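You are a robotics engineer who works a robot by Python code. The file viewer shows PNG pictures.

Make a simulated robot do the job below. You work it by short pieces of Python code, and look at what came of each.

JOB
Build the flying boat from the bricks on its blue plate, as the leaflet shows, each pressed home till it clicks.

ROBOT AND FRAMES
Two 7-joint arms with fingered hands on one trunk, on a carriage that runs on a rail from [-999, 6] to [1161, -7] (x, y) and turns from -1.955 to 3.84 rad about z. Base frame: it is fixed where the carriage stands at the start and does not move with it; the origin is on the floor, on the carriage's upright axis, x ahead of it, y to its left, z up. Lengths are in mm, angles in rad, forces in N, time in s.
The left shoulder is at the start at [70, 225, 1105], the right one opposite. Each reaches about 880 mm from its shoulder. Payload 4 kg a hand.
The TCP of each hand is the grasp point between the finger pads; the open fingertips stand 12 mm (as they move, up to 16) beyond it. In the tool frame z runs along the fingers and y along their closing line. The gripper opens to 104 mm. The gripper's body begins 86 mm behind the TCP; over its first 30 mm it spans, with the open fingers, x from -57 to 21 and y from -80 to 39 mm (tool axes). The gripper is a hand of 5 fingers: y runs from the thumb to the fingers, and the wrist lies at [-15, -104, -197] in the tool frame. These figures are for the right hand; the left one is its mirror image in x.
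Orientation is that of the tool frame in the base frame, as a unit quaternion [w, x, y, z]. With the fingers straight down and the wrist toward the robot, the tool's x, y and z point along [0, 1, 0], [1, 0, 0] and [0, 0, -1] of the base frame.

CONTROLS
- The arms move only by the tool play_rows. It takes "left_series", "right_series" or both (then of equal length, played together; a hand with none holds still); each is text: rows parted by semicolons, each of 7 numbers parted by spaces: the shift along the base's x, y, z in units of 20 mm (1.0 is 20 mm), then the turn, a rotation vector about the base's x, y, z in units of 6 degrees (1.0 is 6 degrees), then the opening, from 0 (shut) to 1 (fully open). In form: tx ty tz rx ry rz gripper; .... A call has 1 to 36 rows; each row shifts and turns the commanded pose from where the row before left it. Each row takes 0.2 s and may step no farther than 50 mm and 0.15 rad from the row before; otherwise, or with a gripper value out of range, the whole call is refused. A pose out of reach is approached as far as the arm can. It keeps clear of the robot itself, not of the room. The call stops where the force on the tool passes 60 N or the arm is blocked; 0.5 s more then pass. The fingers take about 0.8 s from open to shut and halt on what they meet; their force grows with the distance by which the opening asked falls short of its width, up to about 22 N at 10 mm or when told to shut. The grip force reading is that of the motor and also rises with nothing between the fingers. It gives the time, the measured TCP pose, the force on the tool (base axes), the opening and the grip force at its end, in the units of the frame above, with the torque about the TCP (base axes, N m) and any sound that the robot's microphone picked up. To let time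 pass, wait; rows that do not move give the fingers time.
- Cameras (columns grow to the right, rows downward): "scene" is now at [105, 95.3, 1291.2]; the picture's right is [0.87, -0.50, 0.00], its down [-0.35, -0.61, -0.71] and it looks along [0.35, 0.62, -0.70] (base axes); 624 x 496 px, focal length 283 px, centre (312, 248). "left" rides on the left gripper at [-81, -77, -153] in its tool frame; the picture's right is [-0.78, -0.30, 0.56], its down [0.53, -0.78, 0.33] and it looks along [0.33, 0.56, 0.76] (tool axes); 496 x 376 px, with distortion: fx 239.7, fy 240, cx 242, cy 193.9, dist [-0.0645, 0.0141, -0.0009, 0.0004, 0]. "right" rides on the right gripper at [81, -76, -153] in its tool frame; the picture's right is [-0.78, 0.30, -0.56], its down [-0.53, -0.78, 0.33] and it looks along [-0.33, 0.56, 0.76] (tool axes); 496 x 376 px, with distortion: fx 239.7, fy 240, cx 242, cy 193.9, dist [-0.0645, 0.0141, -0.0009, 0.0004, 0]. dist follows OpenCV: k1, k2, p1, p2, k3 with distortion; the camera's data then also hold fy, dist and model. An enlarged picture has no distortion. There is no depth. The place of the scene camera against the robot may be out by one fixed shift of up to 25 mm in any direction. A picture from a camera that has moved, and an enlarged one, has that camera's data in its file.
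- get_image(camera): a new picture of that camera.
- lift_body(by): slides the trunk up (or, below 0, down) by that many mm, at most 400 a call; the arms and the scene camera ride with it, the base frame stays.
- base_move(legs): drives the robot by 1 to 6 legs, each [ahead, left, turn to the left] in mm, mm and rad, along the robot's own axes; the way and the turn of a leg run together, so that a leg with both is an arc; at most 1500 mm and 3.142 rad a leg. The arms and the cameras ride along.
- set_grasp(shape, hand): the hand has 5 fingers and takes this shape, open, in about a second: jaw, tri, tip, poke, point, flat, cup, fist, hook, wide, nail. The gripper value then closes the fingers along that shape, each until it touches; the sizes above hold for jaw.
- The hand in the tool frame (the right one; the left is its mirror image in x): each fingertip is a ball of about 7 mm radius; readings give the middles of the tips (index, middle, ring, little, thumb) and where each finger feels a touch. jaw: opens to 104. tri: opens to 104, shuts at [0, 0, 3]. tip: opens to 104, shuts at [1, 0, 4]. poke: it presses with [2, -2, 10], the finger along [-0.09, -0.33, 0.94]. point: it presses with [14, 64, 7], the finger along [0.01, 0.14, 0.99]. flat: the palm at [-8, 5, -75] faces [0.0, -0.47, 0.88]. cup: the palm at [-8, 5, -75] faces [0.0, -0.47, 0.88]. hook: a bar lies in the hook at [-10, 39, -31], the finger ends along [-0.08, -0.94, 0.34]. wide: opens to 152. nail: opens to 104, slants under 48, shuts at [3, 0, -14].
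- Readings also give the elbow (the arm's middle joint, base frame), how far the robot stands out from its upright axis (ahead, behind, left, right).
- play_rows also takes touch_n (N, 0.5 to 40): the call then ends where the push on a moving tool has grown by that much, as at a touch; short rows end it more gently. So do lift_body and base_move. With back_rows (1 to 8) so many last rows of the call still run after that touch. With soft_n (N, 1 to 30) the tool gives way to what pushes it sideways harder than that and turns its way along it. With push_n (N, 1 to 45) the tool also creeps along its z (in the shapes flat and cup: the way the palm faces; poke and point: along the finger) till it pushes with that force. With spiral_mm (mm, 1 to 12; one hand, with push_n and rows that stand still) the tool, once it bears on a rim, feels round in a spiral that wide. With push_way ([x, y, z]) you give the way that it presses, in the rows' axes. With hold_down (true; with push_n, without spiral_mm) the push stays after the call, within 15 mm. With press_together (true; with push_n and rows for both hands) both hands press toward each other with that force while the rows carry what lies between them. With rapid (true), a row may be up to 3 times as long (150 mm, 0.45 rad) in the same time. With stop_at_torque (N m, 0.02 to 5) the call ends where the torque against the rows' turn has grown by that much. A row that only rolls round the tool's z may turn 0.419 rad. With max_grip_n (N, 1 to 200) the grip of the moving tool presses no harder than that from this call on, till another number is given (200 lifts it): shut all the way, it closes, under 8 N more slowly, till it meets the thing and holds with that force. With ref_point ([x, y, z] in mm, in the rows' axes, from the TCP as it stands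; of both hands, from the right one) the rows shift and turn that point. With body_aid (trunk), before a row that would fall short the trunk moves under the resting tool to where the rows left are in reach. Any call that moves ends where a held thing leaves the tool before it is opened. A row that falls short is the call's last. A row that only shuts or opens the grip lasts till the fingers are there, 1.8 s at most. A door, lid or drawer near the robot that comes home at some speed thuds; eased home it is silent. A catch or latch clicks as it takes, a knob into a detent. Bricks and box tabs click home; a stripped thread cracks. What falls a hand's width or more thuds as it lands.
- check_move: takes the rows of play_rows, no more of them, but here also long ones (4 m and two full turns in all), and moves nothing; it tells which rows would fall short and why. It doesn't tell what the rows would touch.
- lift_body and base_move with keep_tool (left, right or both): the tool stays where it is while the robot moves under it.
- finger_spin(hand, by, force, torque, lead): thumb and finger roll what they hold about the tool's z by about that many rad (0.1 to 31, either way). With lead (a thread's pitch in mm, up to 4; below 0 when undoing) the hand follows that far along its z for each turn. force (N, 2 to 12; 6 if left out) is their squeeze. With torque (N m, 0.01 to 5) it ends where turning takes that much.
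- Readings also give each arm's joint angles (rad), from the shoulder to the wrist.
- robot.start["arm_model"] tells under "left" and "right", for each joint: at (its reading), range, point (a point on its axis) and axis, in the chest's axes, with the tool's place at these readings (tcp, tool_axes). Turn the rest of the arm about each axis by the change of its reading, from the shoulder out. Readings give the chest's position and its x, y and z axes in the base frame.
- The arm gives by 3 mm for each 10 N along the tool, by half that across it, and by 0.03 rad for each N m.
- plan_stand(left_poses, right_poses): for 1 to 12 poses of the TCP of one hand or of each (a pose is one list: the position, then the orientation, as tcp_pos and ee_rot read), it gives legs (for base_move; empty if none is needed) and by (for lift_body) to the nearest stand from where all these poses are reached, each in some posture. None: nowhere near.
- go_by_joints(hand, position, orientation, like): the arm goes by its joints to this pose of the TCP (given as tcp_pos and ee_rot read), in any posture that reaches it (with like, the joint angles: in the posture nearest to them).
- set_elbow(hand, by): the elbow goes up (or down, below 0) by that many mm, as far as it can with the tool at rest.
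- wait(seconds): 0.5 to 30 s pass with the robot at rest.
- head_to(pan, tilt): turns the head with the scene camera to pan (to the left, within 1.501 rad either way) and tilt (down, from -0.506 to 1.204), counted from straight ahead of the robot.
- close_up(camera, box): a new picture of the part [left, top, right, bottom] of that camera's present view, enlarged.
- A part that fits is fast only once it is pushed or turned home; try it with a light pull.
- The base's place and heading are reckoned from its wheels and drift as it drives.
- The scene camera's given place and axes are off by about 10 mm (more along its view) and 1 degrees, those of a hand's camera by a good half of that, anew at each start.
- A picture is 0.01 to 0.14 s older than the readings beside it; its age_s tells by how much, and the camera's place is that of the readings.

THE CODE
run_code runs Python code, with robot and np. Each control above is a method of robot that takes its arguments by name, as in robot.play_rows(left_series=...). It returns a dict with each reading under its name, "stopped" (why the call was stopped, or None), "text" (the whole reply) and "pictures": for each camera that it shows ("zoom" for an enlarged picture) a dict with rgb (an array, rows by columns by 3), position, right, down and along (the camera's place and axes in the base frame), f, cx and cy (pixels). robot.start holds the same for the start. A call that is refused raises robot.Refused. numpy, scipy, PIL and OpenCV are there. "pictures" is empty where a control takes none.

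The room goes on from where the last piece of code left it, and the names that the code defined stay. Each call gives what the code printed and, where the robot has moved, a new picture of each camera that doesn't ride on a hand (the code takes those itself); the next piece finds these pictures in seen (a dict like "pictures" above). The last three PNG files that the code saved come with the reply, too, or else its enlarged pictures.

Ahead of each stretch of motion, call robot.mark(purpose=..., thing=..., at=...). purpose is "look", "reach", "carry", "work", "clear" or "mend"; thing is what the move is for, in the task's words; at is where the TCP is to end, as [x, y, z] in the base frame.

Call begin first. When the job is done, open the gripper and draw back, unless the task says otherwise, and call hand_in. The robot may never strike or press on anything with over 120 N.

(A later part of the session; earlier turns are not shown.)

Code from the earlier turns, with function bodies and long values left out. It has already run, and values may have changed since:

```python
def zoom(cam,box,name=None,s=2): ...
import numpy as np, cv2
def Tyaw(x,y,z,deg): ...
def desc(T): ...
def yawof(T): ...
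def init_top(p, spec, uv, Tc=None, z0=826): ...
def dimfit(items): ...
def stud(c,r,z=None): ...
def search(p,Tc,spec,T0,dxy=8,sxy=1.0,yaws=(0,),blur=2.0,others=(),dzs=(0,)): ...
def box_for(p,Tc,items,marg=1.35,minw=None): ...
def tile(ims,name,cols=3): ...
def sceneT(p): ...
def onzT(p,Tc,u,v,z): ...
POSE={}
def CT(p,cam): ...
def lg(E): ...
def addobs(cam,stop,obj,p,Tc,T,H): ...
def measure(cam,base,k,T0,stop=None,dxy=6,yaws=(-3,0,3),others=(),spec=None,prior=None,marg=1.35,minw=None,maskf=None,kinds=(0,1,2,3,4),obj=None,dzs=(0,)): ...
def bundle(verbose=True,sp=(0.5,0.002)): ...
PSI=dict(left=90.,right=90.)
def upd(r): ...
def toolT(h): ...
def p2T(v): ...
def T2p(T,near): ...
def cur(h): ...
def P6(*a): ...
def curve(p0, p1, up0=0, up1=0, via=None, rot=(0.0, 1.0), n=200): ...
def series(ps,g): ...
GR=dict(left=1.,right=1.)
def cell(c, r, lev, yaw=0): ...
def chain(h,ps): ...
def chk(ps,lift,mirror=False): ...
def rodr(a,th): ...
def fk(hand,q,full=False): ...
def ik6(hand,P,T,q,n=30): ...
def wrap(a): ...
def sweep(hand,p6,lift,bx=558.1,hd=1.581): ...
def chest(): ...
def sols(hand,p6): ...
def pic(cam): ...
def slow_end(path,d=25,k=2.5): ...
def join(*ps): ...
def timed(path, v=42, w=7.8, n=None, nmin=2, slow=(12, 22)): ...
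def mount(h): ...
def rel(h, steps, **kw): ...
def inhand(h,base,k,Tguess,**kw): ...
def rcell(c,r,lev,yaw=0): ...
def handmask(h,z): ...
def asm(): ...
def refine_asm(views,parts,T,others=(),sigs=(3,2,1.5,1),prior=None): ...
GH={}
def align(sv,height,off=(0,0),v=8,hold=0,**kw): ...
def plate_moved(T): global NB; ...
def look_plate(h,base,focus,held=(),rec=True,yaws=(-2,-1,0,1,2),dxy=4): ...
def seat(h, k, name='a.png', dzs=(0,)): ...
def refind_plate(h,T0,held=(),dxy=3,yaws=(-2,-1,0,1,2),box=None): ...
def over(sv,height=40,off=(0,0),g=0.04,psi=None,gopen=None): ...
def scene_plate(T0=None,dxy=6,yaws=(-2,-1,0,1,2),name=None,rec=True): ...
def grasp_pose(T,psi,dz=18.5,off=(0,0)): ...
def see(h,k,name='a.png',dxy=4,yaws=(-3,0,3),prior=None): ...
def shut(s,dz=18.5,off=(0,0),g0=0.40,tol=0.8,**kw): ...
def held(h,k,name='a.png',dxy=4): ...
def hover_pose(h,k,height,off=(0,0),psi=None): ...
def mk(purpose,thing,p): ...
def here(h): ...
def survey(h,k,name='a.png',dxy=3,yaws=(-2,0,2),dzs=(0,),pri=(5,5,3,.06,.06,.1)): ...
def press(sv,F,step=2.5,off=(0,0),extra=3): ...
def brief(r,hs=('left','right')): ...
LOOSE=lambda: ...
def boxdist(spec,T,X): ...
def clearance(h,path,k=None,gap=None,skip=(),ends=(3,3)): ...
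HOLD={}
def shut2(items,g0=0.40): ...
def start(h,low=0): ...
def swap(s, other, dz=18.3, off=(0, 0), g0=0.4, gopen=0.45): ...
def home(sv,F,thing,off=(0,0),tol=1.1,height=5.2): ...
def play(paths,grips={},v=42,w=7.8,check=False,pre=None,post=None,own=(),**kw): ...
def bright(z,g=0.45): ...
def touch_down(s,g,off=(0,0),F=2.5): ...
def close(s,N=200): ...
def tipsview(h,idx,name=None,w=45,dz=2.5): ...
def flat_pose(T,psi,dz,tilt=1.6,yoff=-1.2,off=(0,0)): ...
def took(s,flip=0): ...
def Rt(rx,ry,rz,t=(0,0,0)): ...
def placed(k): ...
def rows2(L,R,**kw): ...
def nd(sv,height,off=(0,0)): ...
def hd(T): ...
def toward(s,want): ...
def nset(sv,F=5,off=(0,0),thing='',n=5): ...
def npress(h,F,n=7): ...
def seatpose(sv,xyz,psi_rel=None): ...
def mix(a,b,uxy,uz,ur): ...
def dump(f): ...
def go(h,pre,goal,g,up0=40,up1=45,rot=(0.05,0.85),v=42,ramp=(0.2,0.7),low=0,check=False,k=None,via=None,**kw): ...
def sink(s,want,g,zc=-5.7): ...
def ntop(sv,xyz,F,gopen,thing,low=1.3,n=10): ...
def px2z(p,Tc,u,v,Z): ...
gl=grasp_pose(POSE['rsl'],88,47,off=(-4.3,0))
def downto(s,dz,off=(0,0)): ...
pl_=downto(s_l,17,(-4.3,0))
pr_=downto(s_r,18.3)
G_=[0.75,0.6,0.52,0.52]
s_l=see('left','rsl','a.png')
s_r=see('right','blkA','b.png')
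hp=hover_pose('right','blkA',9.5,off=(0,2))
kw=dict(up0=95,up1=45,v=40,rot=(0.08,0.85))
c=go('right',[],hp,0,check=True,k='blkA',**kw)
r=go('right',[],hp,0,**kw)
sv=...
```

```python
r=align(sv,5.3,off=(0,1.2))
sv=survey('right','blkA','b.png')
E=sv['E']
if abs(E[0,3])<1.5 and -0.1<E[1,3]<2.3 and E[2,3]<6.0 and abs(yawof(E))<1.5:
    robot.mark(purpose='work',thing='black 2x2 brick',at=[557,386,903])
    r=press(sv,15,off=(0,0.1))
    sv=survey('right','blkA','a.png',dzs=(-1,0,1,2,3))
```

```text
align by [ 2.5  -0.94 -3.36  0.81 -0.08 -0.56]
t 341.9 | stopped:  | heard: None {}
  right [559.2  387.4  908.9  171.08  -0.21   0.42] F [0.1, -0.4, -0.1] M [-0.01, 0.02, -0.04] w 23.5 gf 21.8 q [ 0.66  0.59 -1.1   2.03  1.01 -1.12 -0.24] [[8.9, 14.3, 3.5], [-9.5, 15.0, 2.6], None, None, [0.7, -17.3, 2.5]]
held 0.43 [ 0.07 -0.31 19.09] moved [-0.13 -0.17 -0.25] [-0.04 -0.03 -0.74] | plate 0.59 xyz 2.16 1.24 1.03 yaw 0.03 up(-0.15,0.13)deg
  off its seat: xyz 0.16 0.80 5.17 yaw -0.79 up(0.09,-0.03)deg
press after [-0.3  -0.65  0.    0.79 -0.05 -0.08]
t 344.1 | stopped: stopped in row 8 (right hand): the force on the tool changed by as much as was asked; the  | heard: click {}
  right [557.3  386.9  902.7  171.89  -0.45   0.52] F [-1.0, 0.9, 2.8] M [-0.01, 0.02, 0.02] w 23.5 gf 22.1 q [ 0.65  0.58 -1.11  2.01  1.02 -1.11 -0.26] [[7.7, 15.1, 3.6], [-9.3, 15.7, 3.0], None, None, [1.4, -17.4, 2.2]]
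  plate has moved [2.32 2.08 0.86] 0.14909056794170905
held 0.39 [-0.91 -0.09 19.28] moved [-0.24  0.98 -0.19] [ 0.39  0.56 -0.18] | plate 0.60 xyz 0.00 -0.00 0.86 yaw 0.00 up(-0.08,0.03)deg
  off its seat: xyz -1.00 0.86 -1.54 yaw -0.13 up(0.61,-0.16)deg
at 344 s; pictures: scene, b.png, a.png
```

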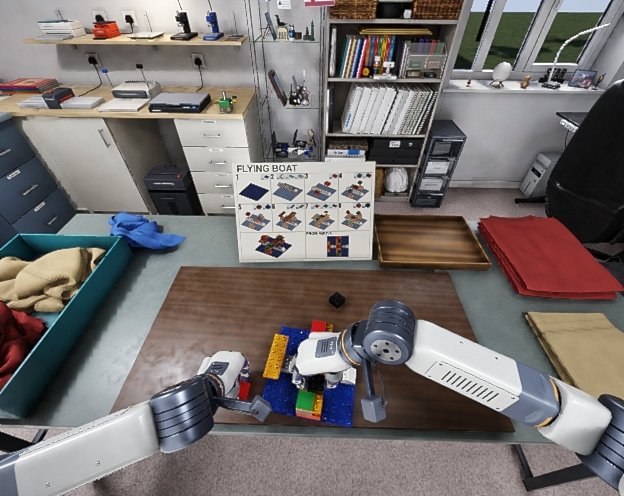

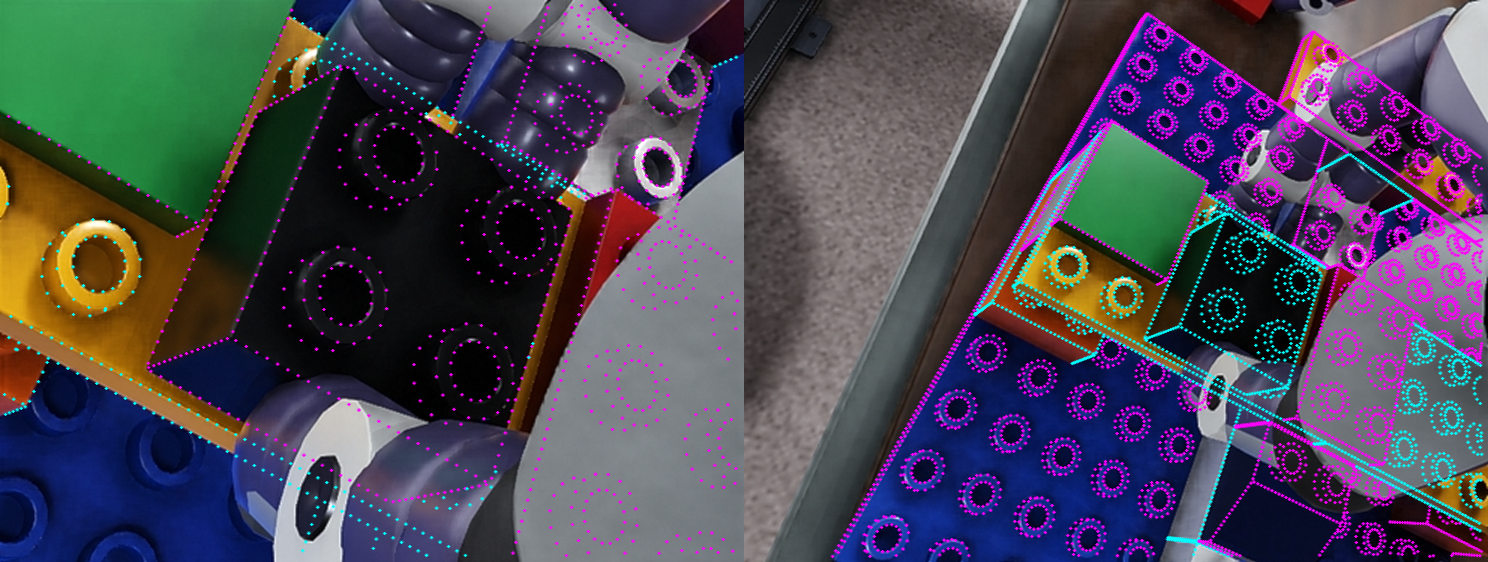

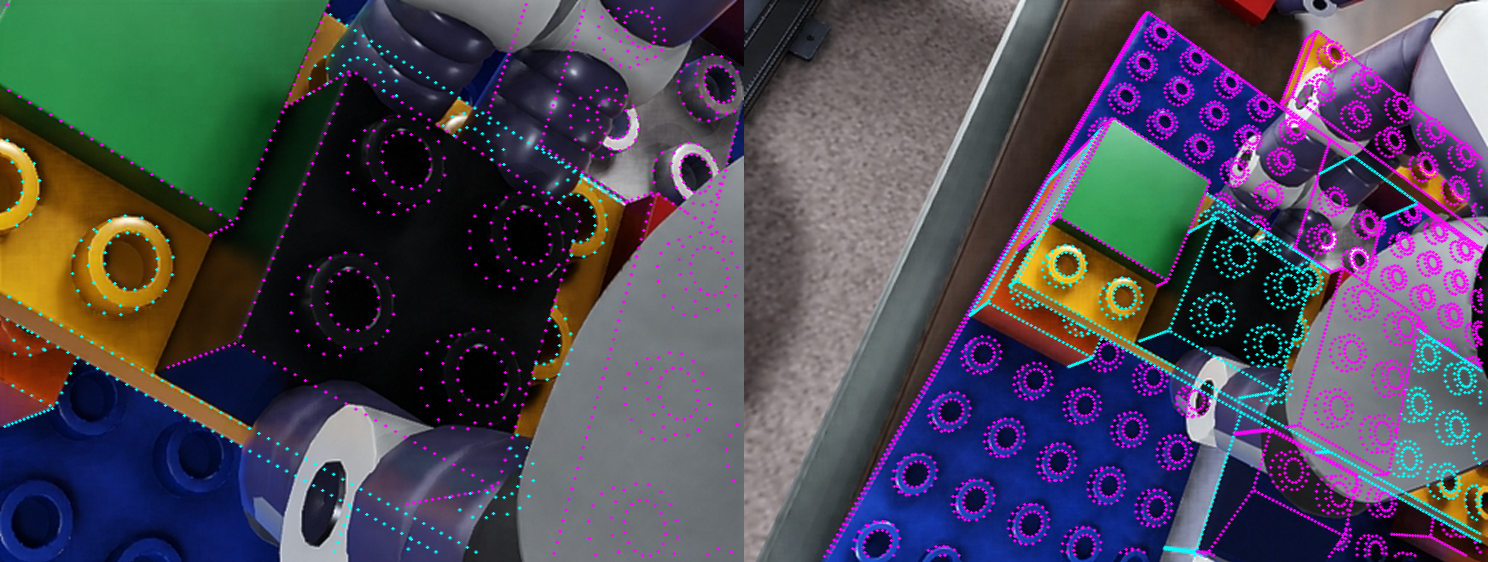

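```python
placed('blkA'); HOLD['right']=None
p=start('right',1.2); p1=p.copy(); p1[2]+=1.2; p2=p1.copy(); p2[2]+=8
gr=grasp_pose(POSE['blkB'],136,18.3)
pr_=curve(p2,gr,up0=55,up1=90,rot=(0.2,0.85))
tr_=list(timed(pr_,42,7.8))[1:]
PR=[p,p1,p1,p2]+tr_; GRr=[0.45,0.45,0.45]+list(np.linspace(0.45,0.52,len(tr_)))
hp=hover_pose('left','rsl',9.5)
a=here('left'); pl_=curve(a,hp,up0=95,up1=35)
tl_=list(timed(pl_,36,7.8))
PL=[a]*(len(PR)-len(tl_))+tl_
print(gr,hp,len(PR),len(tl_))
print(np.round(np.hstack([np.array(PL)[:,:4],np.array(PR)[:,:4]]),0))
print(clearance('right',pr_,None,54)); print(clearance('left',pl_,'rsl',32))
A_=dict(left_series=series(PL,0),right_series=series(PR,GRr))
print(robot.check_move(**A_)['text'][:200])
```

```text
[611.94 626.32 852.24 136.12   0.     0.  ] [467.92 451.62 911.1   83.73   0.2   -0.16] 15 9
[[392. 390. 850.  88. 558. 387. 902. 172.]
 [392. 390. 850.  88. 558. 387. 904. 172.]
 [392. 390. 850.  88. 558. 387. 904. 172.]
 [392. 390. 850.  88. 558. 387. 912. 172.]
 [392. 390. 850.  88. 559. 394. 925. 172.]
 [392. 390. 850.  88. 566. 421. 938. 172.]
 [392. 390. 850.  88. 574. 461. 941. 166.]
 [393. 390. 863.  87. 583. 497. 938. 158.]
 [397. 394. 888.  87. 590. 530. 931. 151.]
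 [412. 406. 916.  86. 598. 563. 920. 143.]
 [435. 424. 931.  86. 605. 598. 901. 137.]
 [453. 439. 931.  85. 610. 617. 882. 136.]
 [462. 447. 926.  84. 611. 623. 870. 136.]
 [467. 451. 917.  84. 612. 626. 859. 136.]
 [468. 452. 911.  84. 612. 626. 852. 136.]]
['blkA 10.3 (tip at 3 of 294)', 'blkB 9.8 (tip at 290 of 294)']
['y26 9.0 (part at 156 of 159)']
every row is in reach
left fingertips at the last pose, as now bent (base frame): [[479.0, 471.0, 907.0], [462.0, 473.0, 908.0], [443.0, 451.0, 976.0], [431.0, 451.0, 982.0], [467.0, 432.0, 908.0]]
ri
at 344 s; pictures: scene
```

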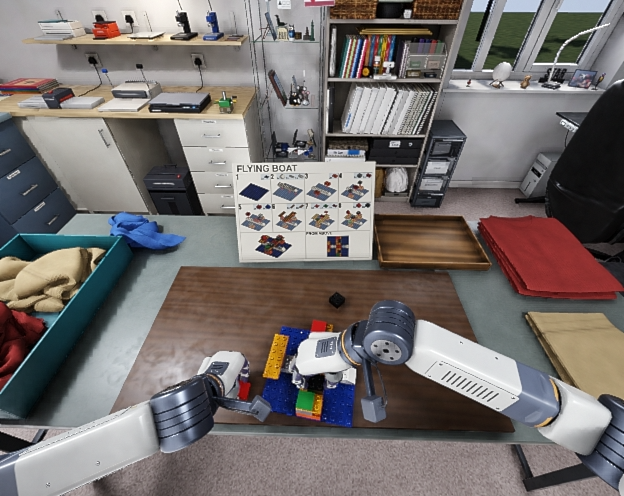

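```python
mk('carry','red slope',hp)
r=robot.play_rows(**A_); upd(r); GR['right']=0.52; GR['left']=0; brief(r)
if not r['stopped']:
    sv=survey('left','rsl','a.png')
    s_r=see('right','blkB','b.png')
```

```text
t 347.3 | stopped:  | heard: None {}
  left [468.9  454.1  910.4   83.81   0.22  -0.13] F [1.1, 0.6, -0.8] M [0.03, 0.0, 0.0] w 24.3 gf 22.6 q [ 0.56  0.6  -1.05  2.13  0.23 -1.49  1.04] [[-8.2, 13.9, 3.4], [9.0, 15.0, 3.3], None, None, [-0.3, -17.3, 3.2]]
  right [611.4  626.1  850.8  136.16  -0.32  -0.13] F [-0.4, -0.1, -0.2] M [0.0, 0.02, 0.0] w 52.8 gf 0.0 q [ 0.79  0.37 -0.97  1.26  0.92 -0.92 -0.16] 
held 0.39 [-3.72 -1.98 16.33] moved [ 0.14 -0.13  0.24] [-0.15  0.05  0.31] | plate 0.62 xyz -1.36 -1.97 1.16 yaw -0.13 up(-0.11,0.20)deg
  off its seat: xyz 1.27 3.34 8.46 yaw 0.56 up(0.19,-0.04)deg
seen 0.54 blkB xyz 612.99 628.35 832.72 yaw -44.01 up(-0.28,0.04)deg | in tool [-1.2  -0.07 18.02] psi-yaw 180.19
at 347 s; pictures: scene, a.png, b.png
```

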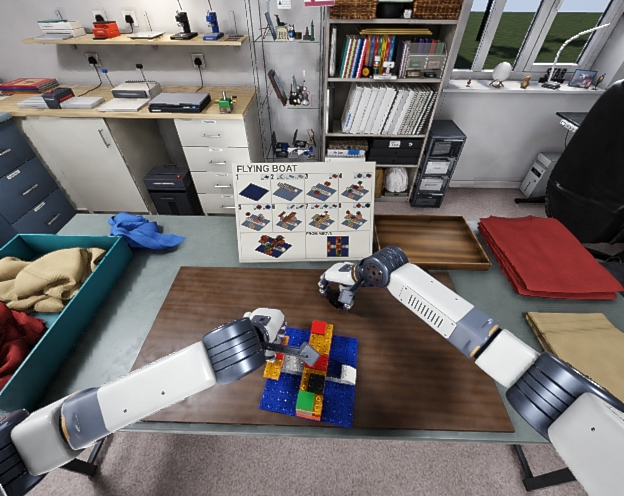

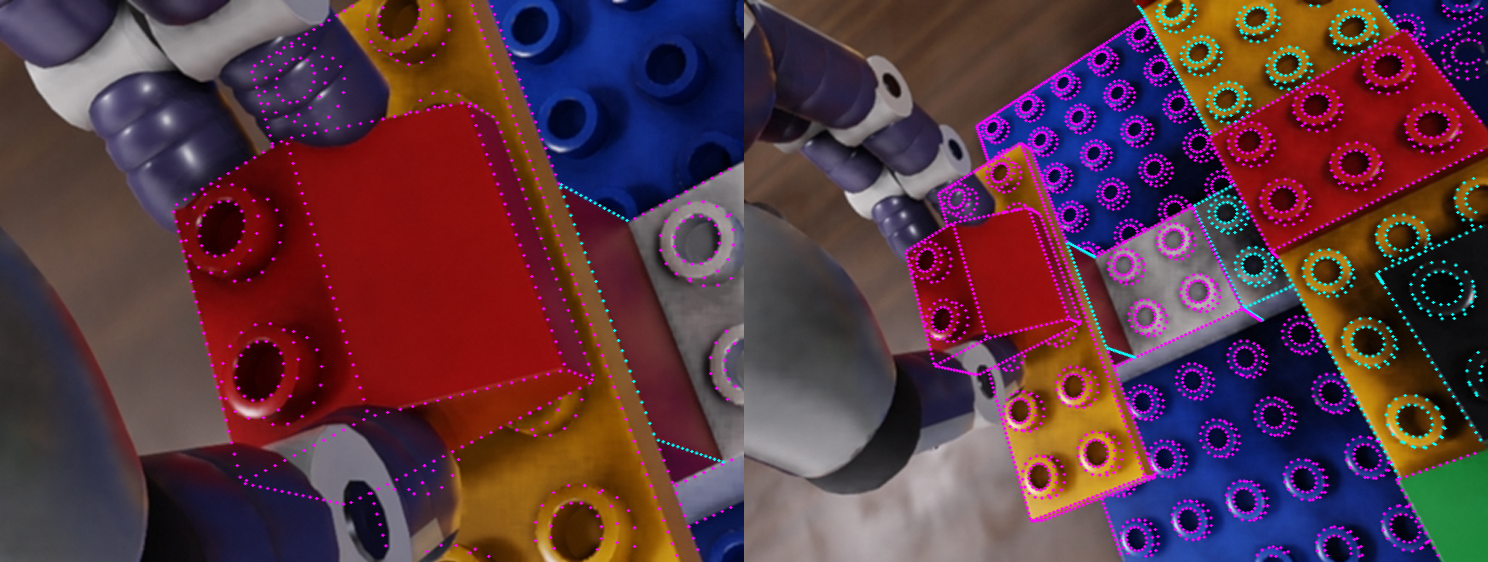

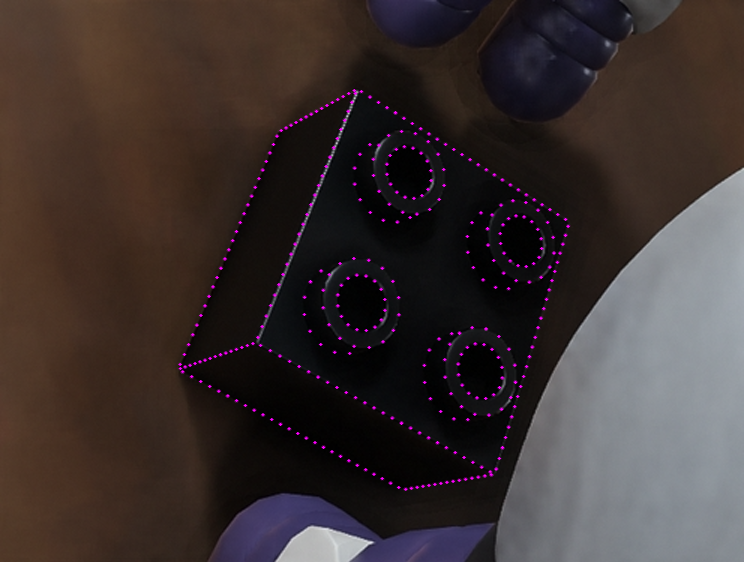

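```python
sv=home(sv,15,'red slope')
print(sv.get('ok') if isinstance(sv,dict) else sv)
```

```text
align by [-1.81 -3.06 -3.27 -0.55 -0.07 -0.19]
t 348.2 | stopped:  | heard: None {}
  left [466.2  451.1  908.8   83.46   0.34  -0.02] F [0.2, -0.3, 0.2] M [0.01, -0.01, 0.01] w 23.5 gf 21.6 q [ 0.55  0.61 -1.06  2.14  0.22 -1.48  1.04] [[-8.2, 13.0, 3.8], [8.8, 13.3, 3.3], None, None, [0.6, -17.2, 3.3]]
held 0.39 [-3.8  -2.03 16.26] moved [ 0.09 -0.04  0.06] [ 0.08 -0.17  0.08] | plate 0.62 xyz -1.24 -0.43 1.62 yaw -0.16 up(-0.05,0.15)deg
  off its seat: xyz -0.32 -0.39 5.48 yaw 0.14 up(0.04,-0.16)deg
press after [ 0.38  0.38 -0.01 -0.14 -0.16 -0.02]
t 350.1 | stopped: stopped in row 7 (left hand): the force on the tool changed by as much as was asked; the c | heard: None {}
  left [468.6  452.7  906.    83.     0.09  -0.46] F [1.4, 0.4, 2.9] M [-0.05, 0.0, 0.04] w 23.4 gf 21.9 q [ 0.54  0.6  -1.05  2.12  0.23 -1.47  1.03] [[-7.9, 13.8, 3.6], [10.2, 13.5, 3.5], None, None, [-0.5, -18.3, 3.2]]
held 0.38 [-3.66 -2.23 16.35] moved [-0.13 -0.21 -0.09] [0.31 0.49 1.94] | plate 0.61 xyz -0.99 -1.99 0.47 yaw -0.18 up(-0.08,0.19)deg
  off its seat: xyz 1.69 0.88 3.17 yaw 1.77 up(0.22,-0.31)deg
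NOT HOME
False
at 350 s; pictures: scene, b.png, a.png
```

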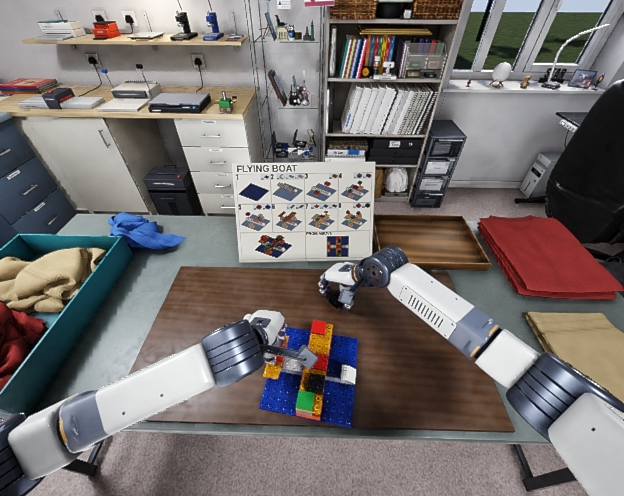

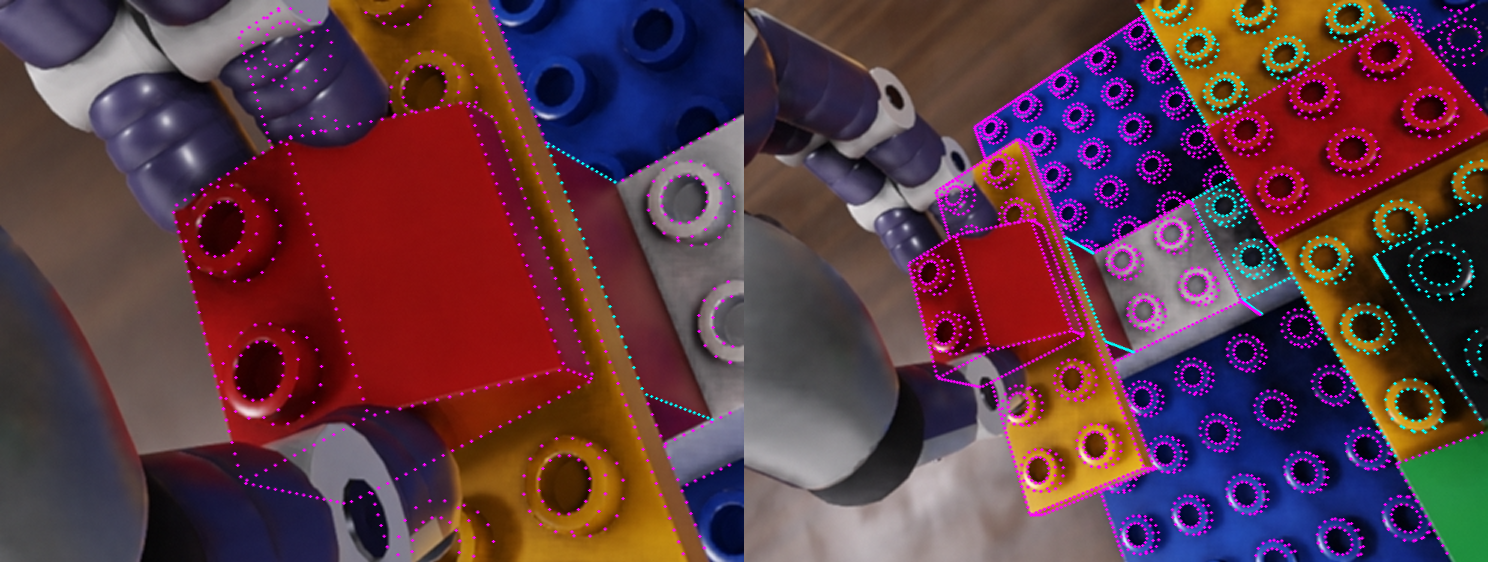

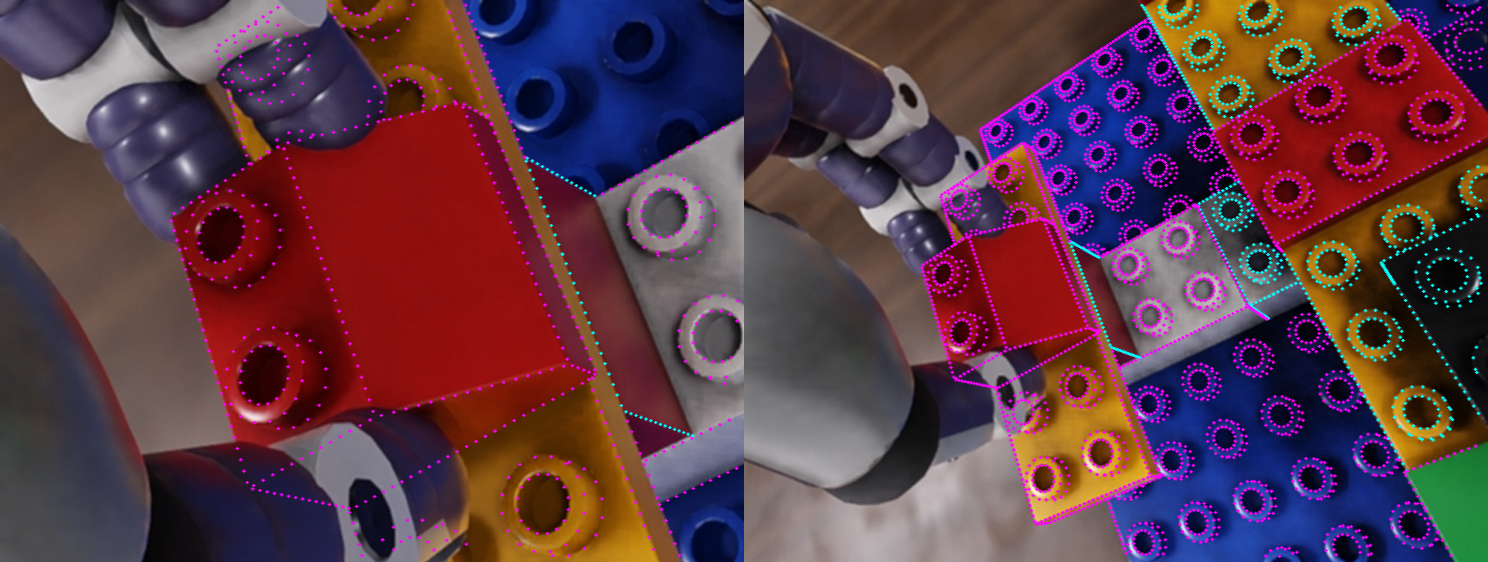

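```python
robot.mark(purpose='mend',thing='red slope',at=[466,451,903])
d,dy=nd(sv,sv['E'][2,3],(-0.45,0.4)); print(d,dy)
r=rel('left',[(d[0]*.15,d[1]*.15,1.5,0),(d[0]*.6,d[1]*.6,0.1,0,0,dy*.7,0),(d[0]*.25,d[1]*.25,-0.3,0,0,dy*.3,0)]+[(0,0,-1.2,0)]*5,touch_n=5)
sv=survey('left','rsl','a.png')
```

```text
[-2.19 -0.14 -0.  ] -1.76910948622848
t 352.1 | stopped: stopped in row 7 (left hand): the force on the tool changed by as much as was asked; the c | heard: None {}
  left [466.3  451.7  904.4   81.28  -0.14  -0.33] F [0.0, -0.1, 0.3] M [0.03, 0.03, -0.01] w 23.4 gf 22.0 q [ 0.54  0.62 -1.05  2.13  0.25 -1.44  1.01] [[-8.3, 13.6, 4.0], [10.0, 13.3, 3.2], None, None, [-1.5, -18.3, 3.5]]
held 0.36 [-4.01 -2.27 16.34] moved [ 0.35 -0.05  0.01] [-0.23 -1.47  0.42] | plate 0.60 xyz -0.82 -1.85 1.37 yaw -0.14 up(-0.11,0.17)deg
  off its seat: xyz -1.34 -1.16 3.26 yaw 0.46 up(-1.29,-0.03)deg
at 352 s; pictures: scene, a.png
```

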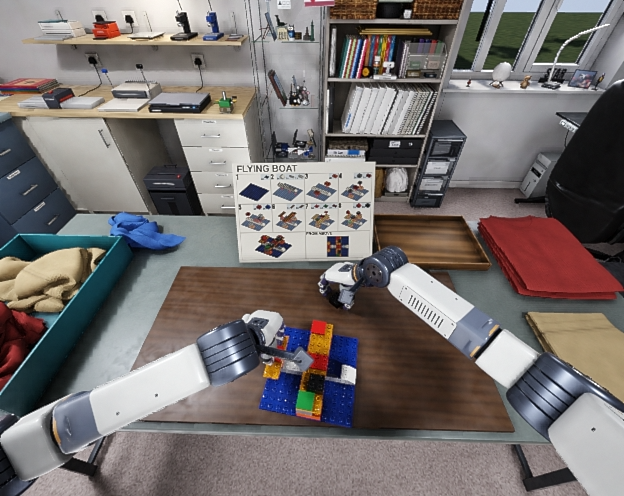

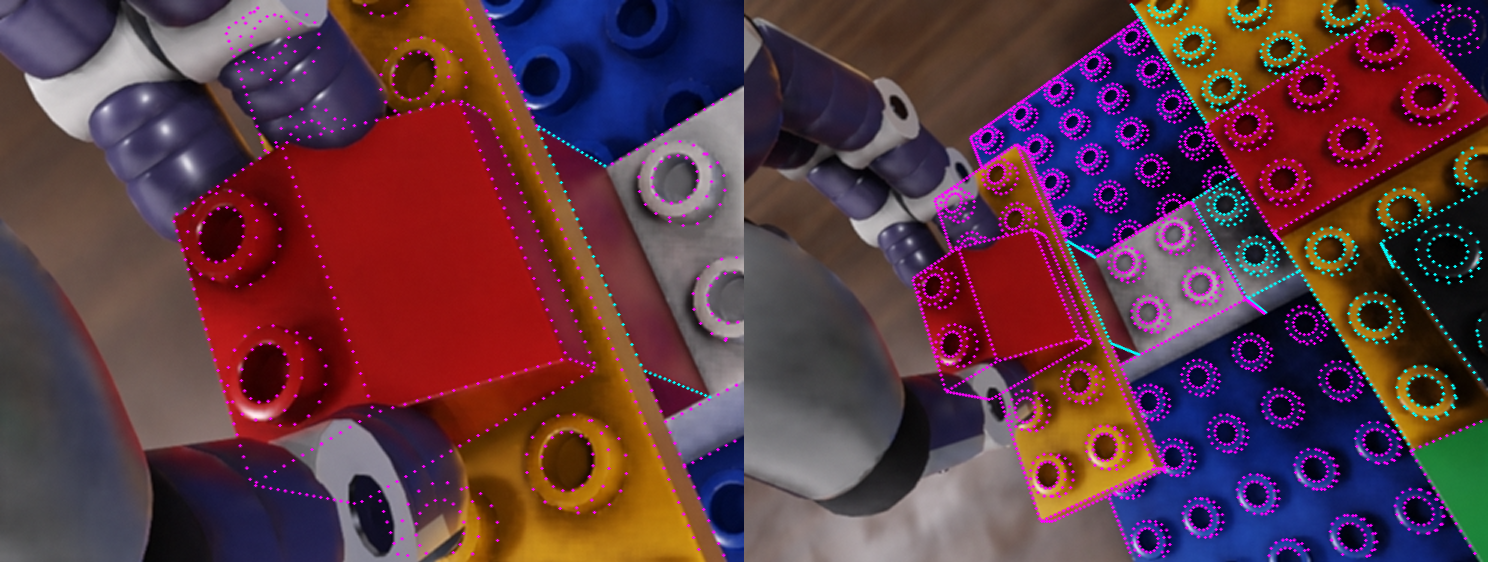

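```python
d,dy=nd(sv,sv['E'][2,3],(-0.45,0.3)); print(d,dy)
r=rel('left',[(d[0]*.4,d[1]*.4,-0.2,0),(d[0]*.35,d[1]*.35,-0.4,0),(d[0]*.25,d[1]*.25,-0.4,0),(0,0,-0.5,0)]+[(0,0,-1.2,0)]*4,touch_n=5)
sv=survey('left','rsl','a.png')
```

```text
[ 1.11  1.31 -0.  ] -0.4580484107825418
t 354.0 | stopped: stopped in row 7 (left hand): the force on the tool changed by as much as was asked; the c | heard: None {}
  left [466.   452.4  903.7   81.28  -0.14  -0.33] F [0.3, 1.0, 1.0] M [0.02, 0.01, -0.01] w 23.4 gf 21.9 q [ 0.54  0.62 -1.05  2.13  0.25 -1.44  1.  ] [[-8.2, 14.3, 3.8], [9.6, 14.5, 3.1], None, None, [-0.4, -18.1, 3.7]]
held 0.39 [-4.07 -2.28 16.16] moved [ 0.06 -0.01  0.18] [ 0.5  -0.04 -0.58] | plate 0.61 xyz -1.04 -1.69 0.50 yaw -0.07 up(-0.02,0.25)deg
  off its seat: xyz -0.15 0.58 2.24 yaw -0.22 up(-1.36,-0.49)deg
at 354 s; pictures: scene, a.png
```

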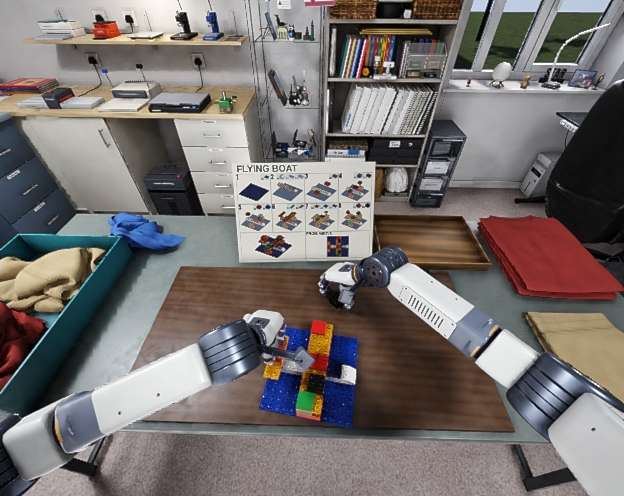

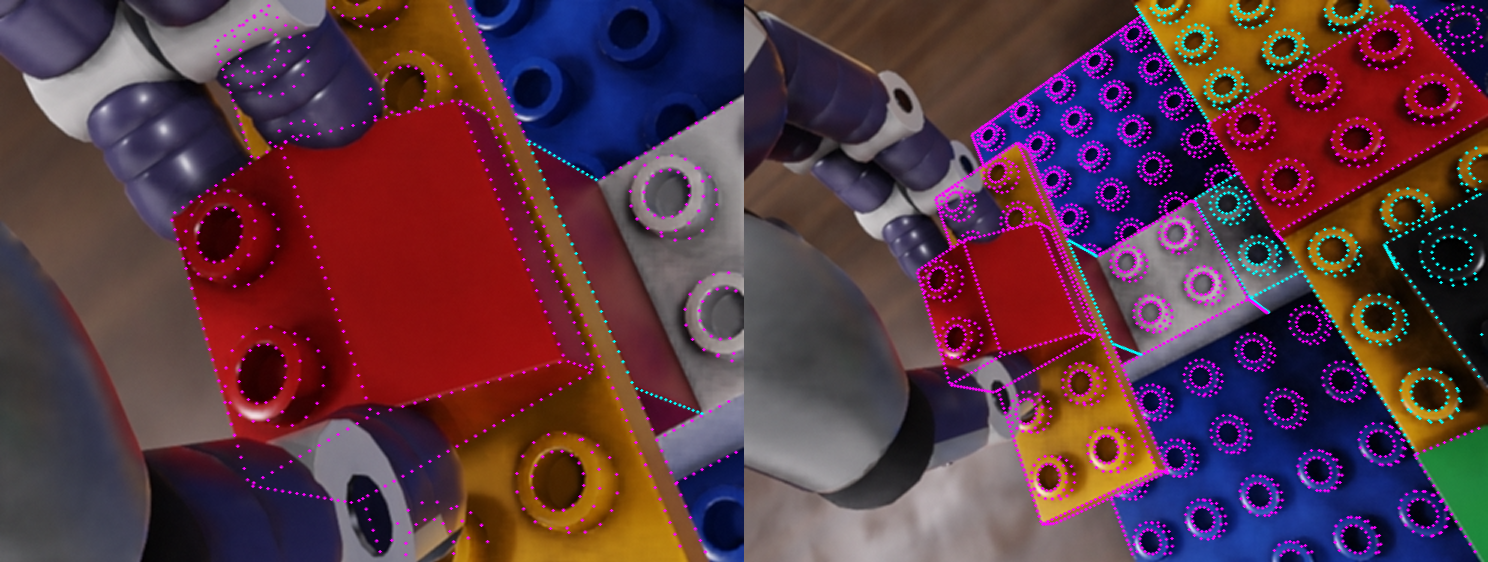

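```python
robot.mark(purpose='work',thing='red slope',at=[466,452,900])
r=rel('left',[(0,0,-2.2,0)]*8,touch_n=18)
sv=survey('left','rsl','a.png',dzs=(-1,0,1,2))
```

```text
t 356.1 | stopped: stopped in row 8 (left hand): the force on the tool changed by as much as was asked; the c | heard: click {}
  left [466.6  453.8  900.6   81.28   0.31  -0.48] F [-0.3, 1.3, 3.8] M [-0.04, 0.01, -0.01] w 23.8 gf 22.3 q [ 0.53  0.61 -1.05  2.12  0.23 -1.42  1.  ] [[-7.9, 14.0, 4.3], [10.5, 13.3, 2.9], None, None, [0.1, -17.2, 3.8]]
held 0.36 [-3.67 -2.3  16.06] moved [-0.4  -0.02  0.11] [-0.4   0.73 -0.3 ] | plate 0.61 xyz -0.14 -0.05 1.52 yaw -0.27 up(-0.09,0.10)deg
  off its seat: xyz -0.31 0.79 -0.93 yaw -0.32 up(-0.72,-0.56)deg
at 356 s; pictures: scene, a.png
```

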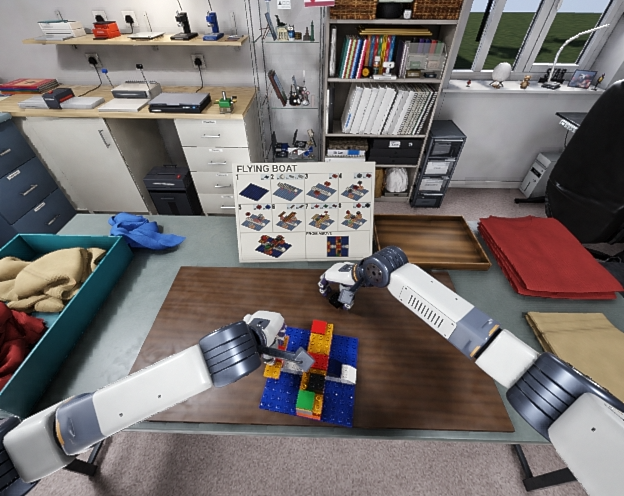

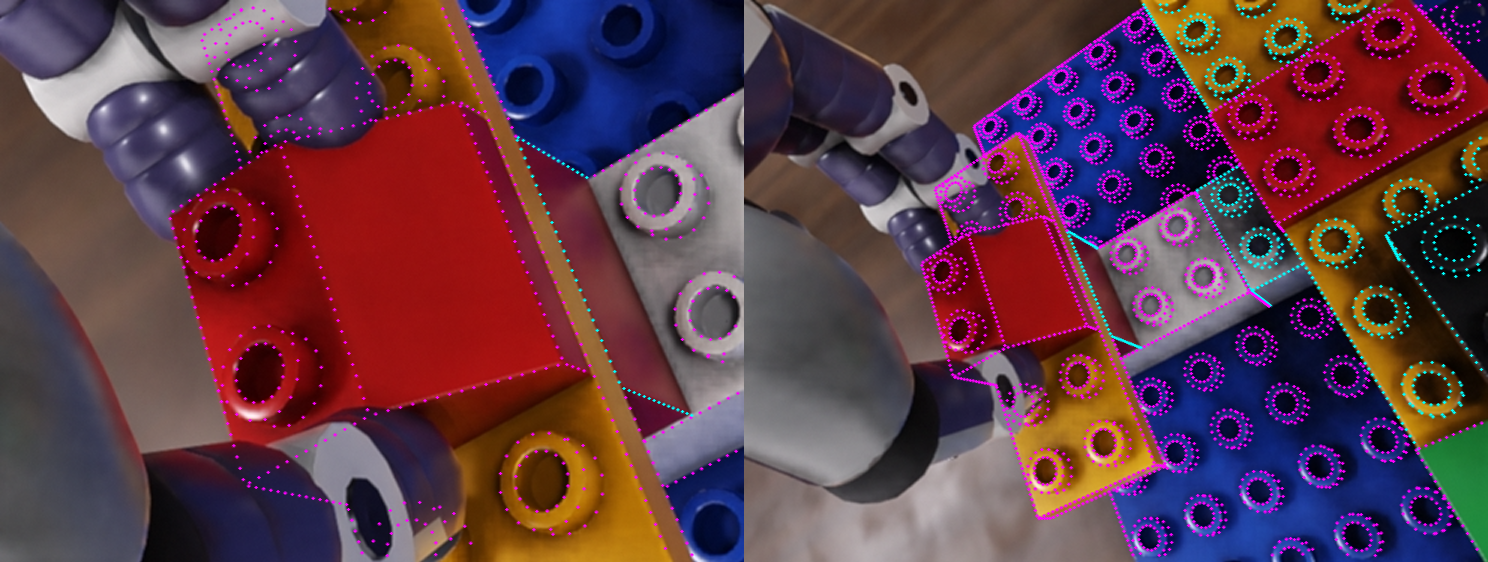

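```python
placed('rsl'); HOLD['left']=None
a=T2p(s_r['Tt'],PSI['right']); b=grasp_pose(s_r['T'],a[3],18.3); d=b-a; print(d)
robot.mark(purpose='reach',thing='black 2x2 brick',at=[float(v) for v in b[:3]])
r=rows2([(0,0,1.6,0),(0,0,0,0.45)],[(d[0],d[1],d[2],0,0,d[3],0.4),(0,0,0,0)])
took(s_r,0); held('right','blkB','b.png')
for f_ in (0,90,180,-90):
    G0=GH['right']; GH['right']=G0@Tyaw(0,0,0,f_); hp=hover_pose('right','blkB',9.5,off=(0,-2))
    if abs((hp[3]-171+180)%360-180)<20: break
    GH['right']=G0
print(f_,hp,PSI)
```

```text
[ 0.94  0.74  0.28 -0.19  0.25  0.18]
t 357.7 | stopped:  | heard: None {}
  left [465.9  453.   900.5   81.51  -0.27  -0.55] F [-0.3, 0.2, -0.4] M [-0.02, 0.01, 0.0] w 47.4 gf 0.0 q [ 0.53  0.62 -1.04  2.12  0.24 -1.43  1.  ] 
  right [612.2  626.3  850.8  136.16  -0.26   0.02] F [0.4, 0.1, -0.6] M [0.0, 0.0, 0.0] w 27.8 gf 21.9 q [ 0.79  0.37 -0.97  1.26  0.92 -0.92 -0.16] [[8.2, 14.4, 3.2], [-9.3, 13.8, 3.5], None, None, [-0.2, -18.1, 1.7]]
held 0.46 [-0.79 -1.86 17.52] moved [ 1.79 -0.41  0.5 ] [ 0.59 -0.09  1.42]
0 [571.35 479.89 912.08 169.9   -0.79   0.16] {'left': np.float64(81.51027589740204), 'right': np.float64(136.1564428120817)}
at 358 s; pictures: scene, b.png
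```

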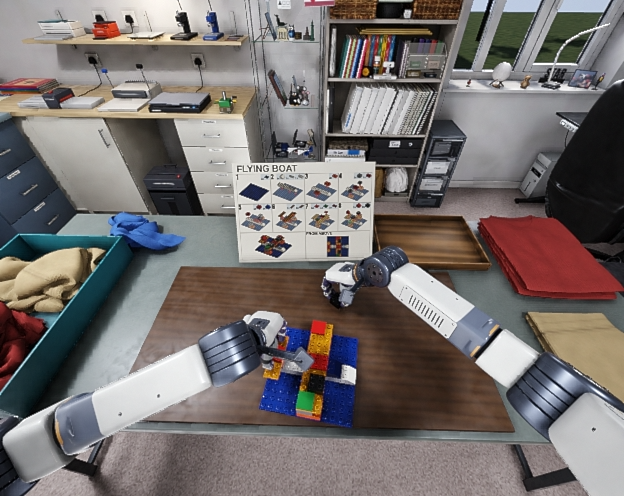

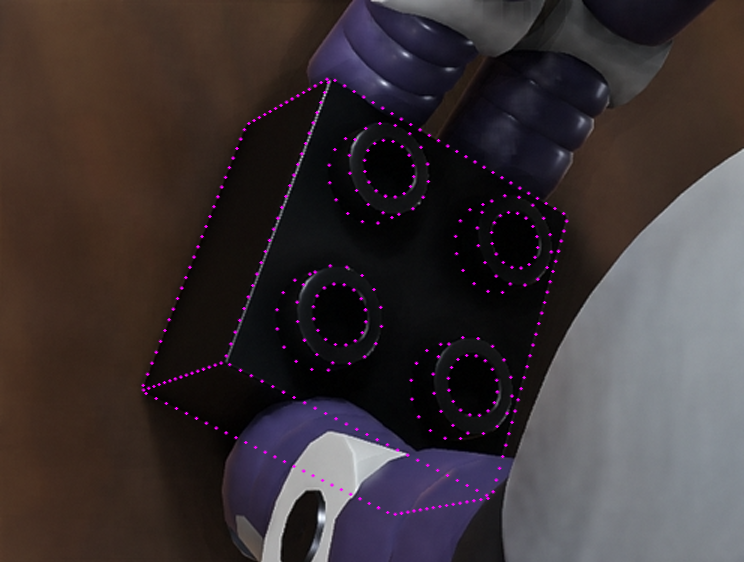

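```python
p=here('left'); p1=p.copy(); p1[2]+=9
pk=np.array([315,385,985,80,0,0.])
pl_=curve(p1,pk,up0=55,up1=0)
tl_=[p]+list(timed(pl_,42,7.8))
a=here('right'); pr_=curve(a,hp,up0=115,up1=42,rot=(0.05,0.85))
tr_=[a]+list(timed(pr_,36,7.8))
n=max(len(tl_),len(tr_))
PL=tl_+[tl_[-1]]*(n-len(tl_)); PR=[a]*(n-len(tr_))+tr_
GL=list(np.clip(np.linspace(0.15,1.35,n-1),0.45,1.0))
print(np.round(np.hstack([np.array(PL)[:,:4],np.array(PR)[:,:4]]),0)); print(np.round(GL,2))
print(clearance('left',pl_,None,50)); print(clearance('right',pr_,'blkB',32))
A_=dict(left_series=series(PL,GL),right_series=series(PR,0))
c=robot.check_move(**A_)['text'].split('\n')[0]; print(c)
assert 'every row' in c
mk('carry','black 2x2 brick',hp)
r=robot.play_rows(**A_); upd(r); GR['left']=1.0; GR['right']=0; brief(r)
if not r['stopped']:
    sv=survey('right','blkB','a.png')
```

```text
[[466. 451. 901.  81. 613. 627. 852. 136.]
 [466. 451. 910.  81. 613. 627. 852. 136.]
 [463. 450. 926.  81. 612. 626. 865. 136.]
 [443. 441. 948.  81. 611. 620. 890. 137.]
 [408. 426. 965.  80. 605. 601. 918. 142.]
 [371. 410. 975.  80. 598. 576. 934. 150.]
 [345. 398. 980.  80. 591. 550. 941. 157.]
 [332. 392. 983.  80. 583. 522. 941. 164.]
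 [321. 388. 984.  80. 577. 498. 935. 169.]
 [315. 385. 985.  80. 573. 487. 927. 170.]
 [315. 385. 985.  80. 572. 481. 918. 170.]
 [315. 385. 985.  80. 571. 480. 912. 170.]]
[0.45 0.45 0.45 0.51 0.63 0.75 0.87 0.99 1.   1.   1.  ]
['rsl 7.9 (tip at 3 of 193)']
['y36M 8.6 (part at 215 of 218)', 'rt 6.6 (part at 215 of 218)']
every row is in reach
t 360.4 | stopped:  | heard: None {}
  left [315.3  386.8  986.8   80.02   0.26   0.32] F [0.3, -0.1, -0.2] M [0.0, 0.01, -0.02] w 96.7 gf 0.1 q [ 0.39  1.28 -0.76  2.49  0.59 -1.2   1.  ] 
  right [569.5  479.6  910.9  169.86  -0.81   0.07] F [-0.3, -0.8, 0.8] M [0.0, -0.01, 0.0] w 23.4 gf 21.7 q [ 0.75  0.5  -1.02  1.72  1.18 -1.15 -0.46] [[7.2, 12.1, 4.9], [-8.5, 14.0, 4.5], None, None, [-0.1, -18.3, 3.1]]
held 0.41 [-0.44 -1.89 17.79] moved [ 0.03 -0.35 -0.27] [-0.12  0.07  1.76] | plate 0.63 xyz 1.28 -0.42 0.33 yaw -0.04 up(-0.11,0.11)deg
  off its seat: xyz -0.71 -1.10 8.08 yaw 1.69 up(0.09,-0.12)deg
at 364 s; pictures: scene, a.png
```

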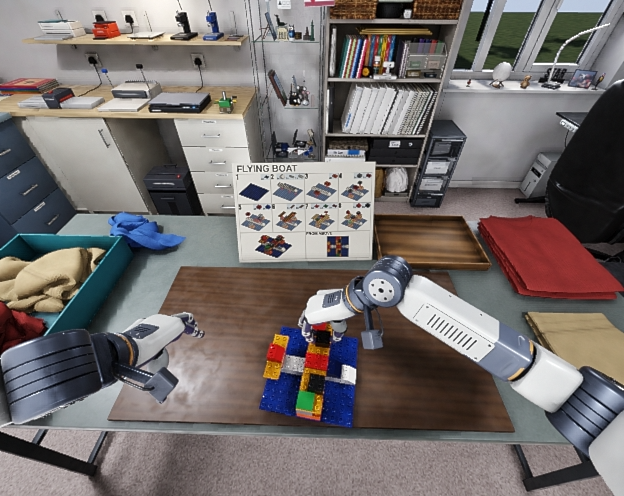

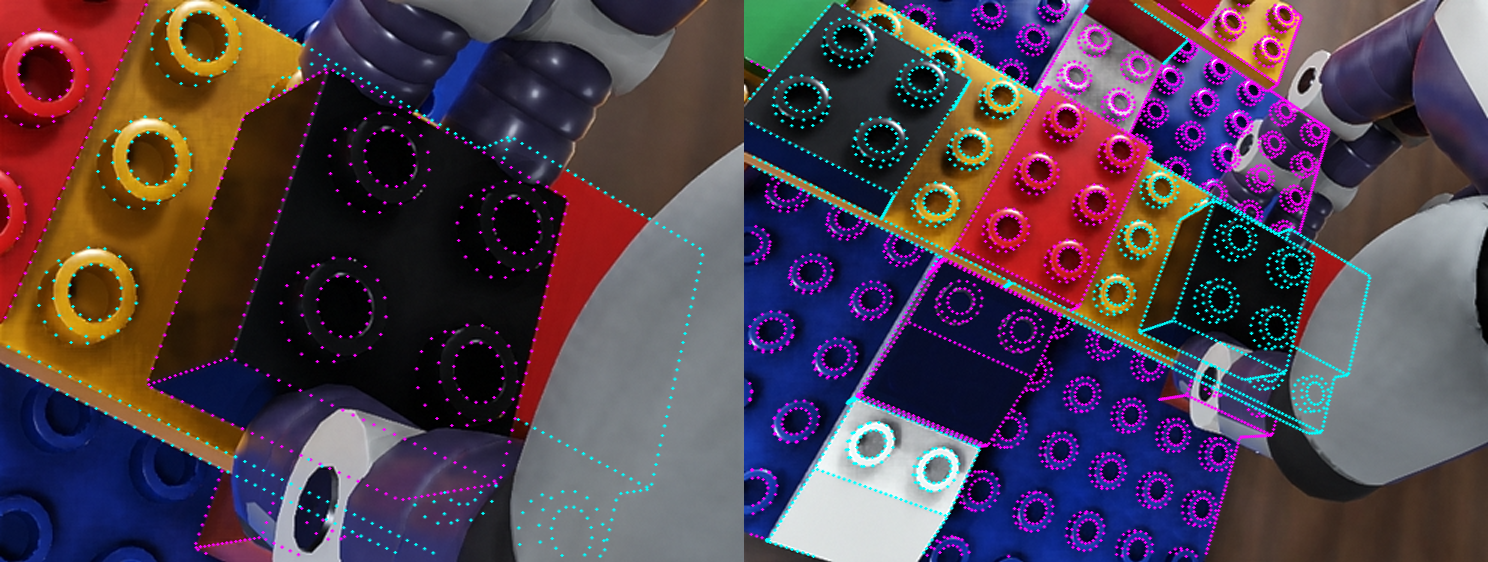

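```python
r=align(sv,4.5,off=(-0.5,-0.7))
sv=survey('right','blkB','b.png')
E=sv['E']
if abs(E[0,3]+0.5)<1.5 and -2.0<E[1,3]<0.55 and E[2,3]<5.4 and abs(yawof(E))<1.5:
    robot.mark(purpose='work',thing='black 2x2 brick',at=[571,481,902])
    r=press(sv,15,off=(-0.5,0.35))
    sv=survey('right','blkB','a.png',dzs=(-1,0,1,2,3))
```

```text
align by [ 0.25  0.45 -3.58 -1.69 -0.13 -0.05]
t 366.5 | stopped:  | heard: None {}
  right [571.1  478.7  908.   168.14  -0.9    0.01] F [0.5, -1.1, -0.2] M [0.03, 0.02, -0.02] w 23.0 gf 21.6 q [ 0.74  0.51 -1.02  1.73  1.15 -1.14 -0.42] [[9.1, 13.0, 4.4], [-9.1, 13.7, 4.3], None, None, [0.1, -17.9, 3.4]]
held 0.44 [-0.46 -1.74 18.23] moved [-0.15  0.02 -0.44] [-0.29 -0.04 -1.51] | plate 0.63 xyz 0.45 -0.58 -0.92 yaw -0.07 up(-0.03,0.07)deg
  off its seat: xyz -0.81 -1.25 4.79 yaw -1.58 up(0.02,0.24)deg
at 370 s; pictures: scene, b.png
```

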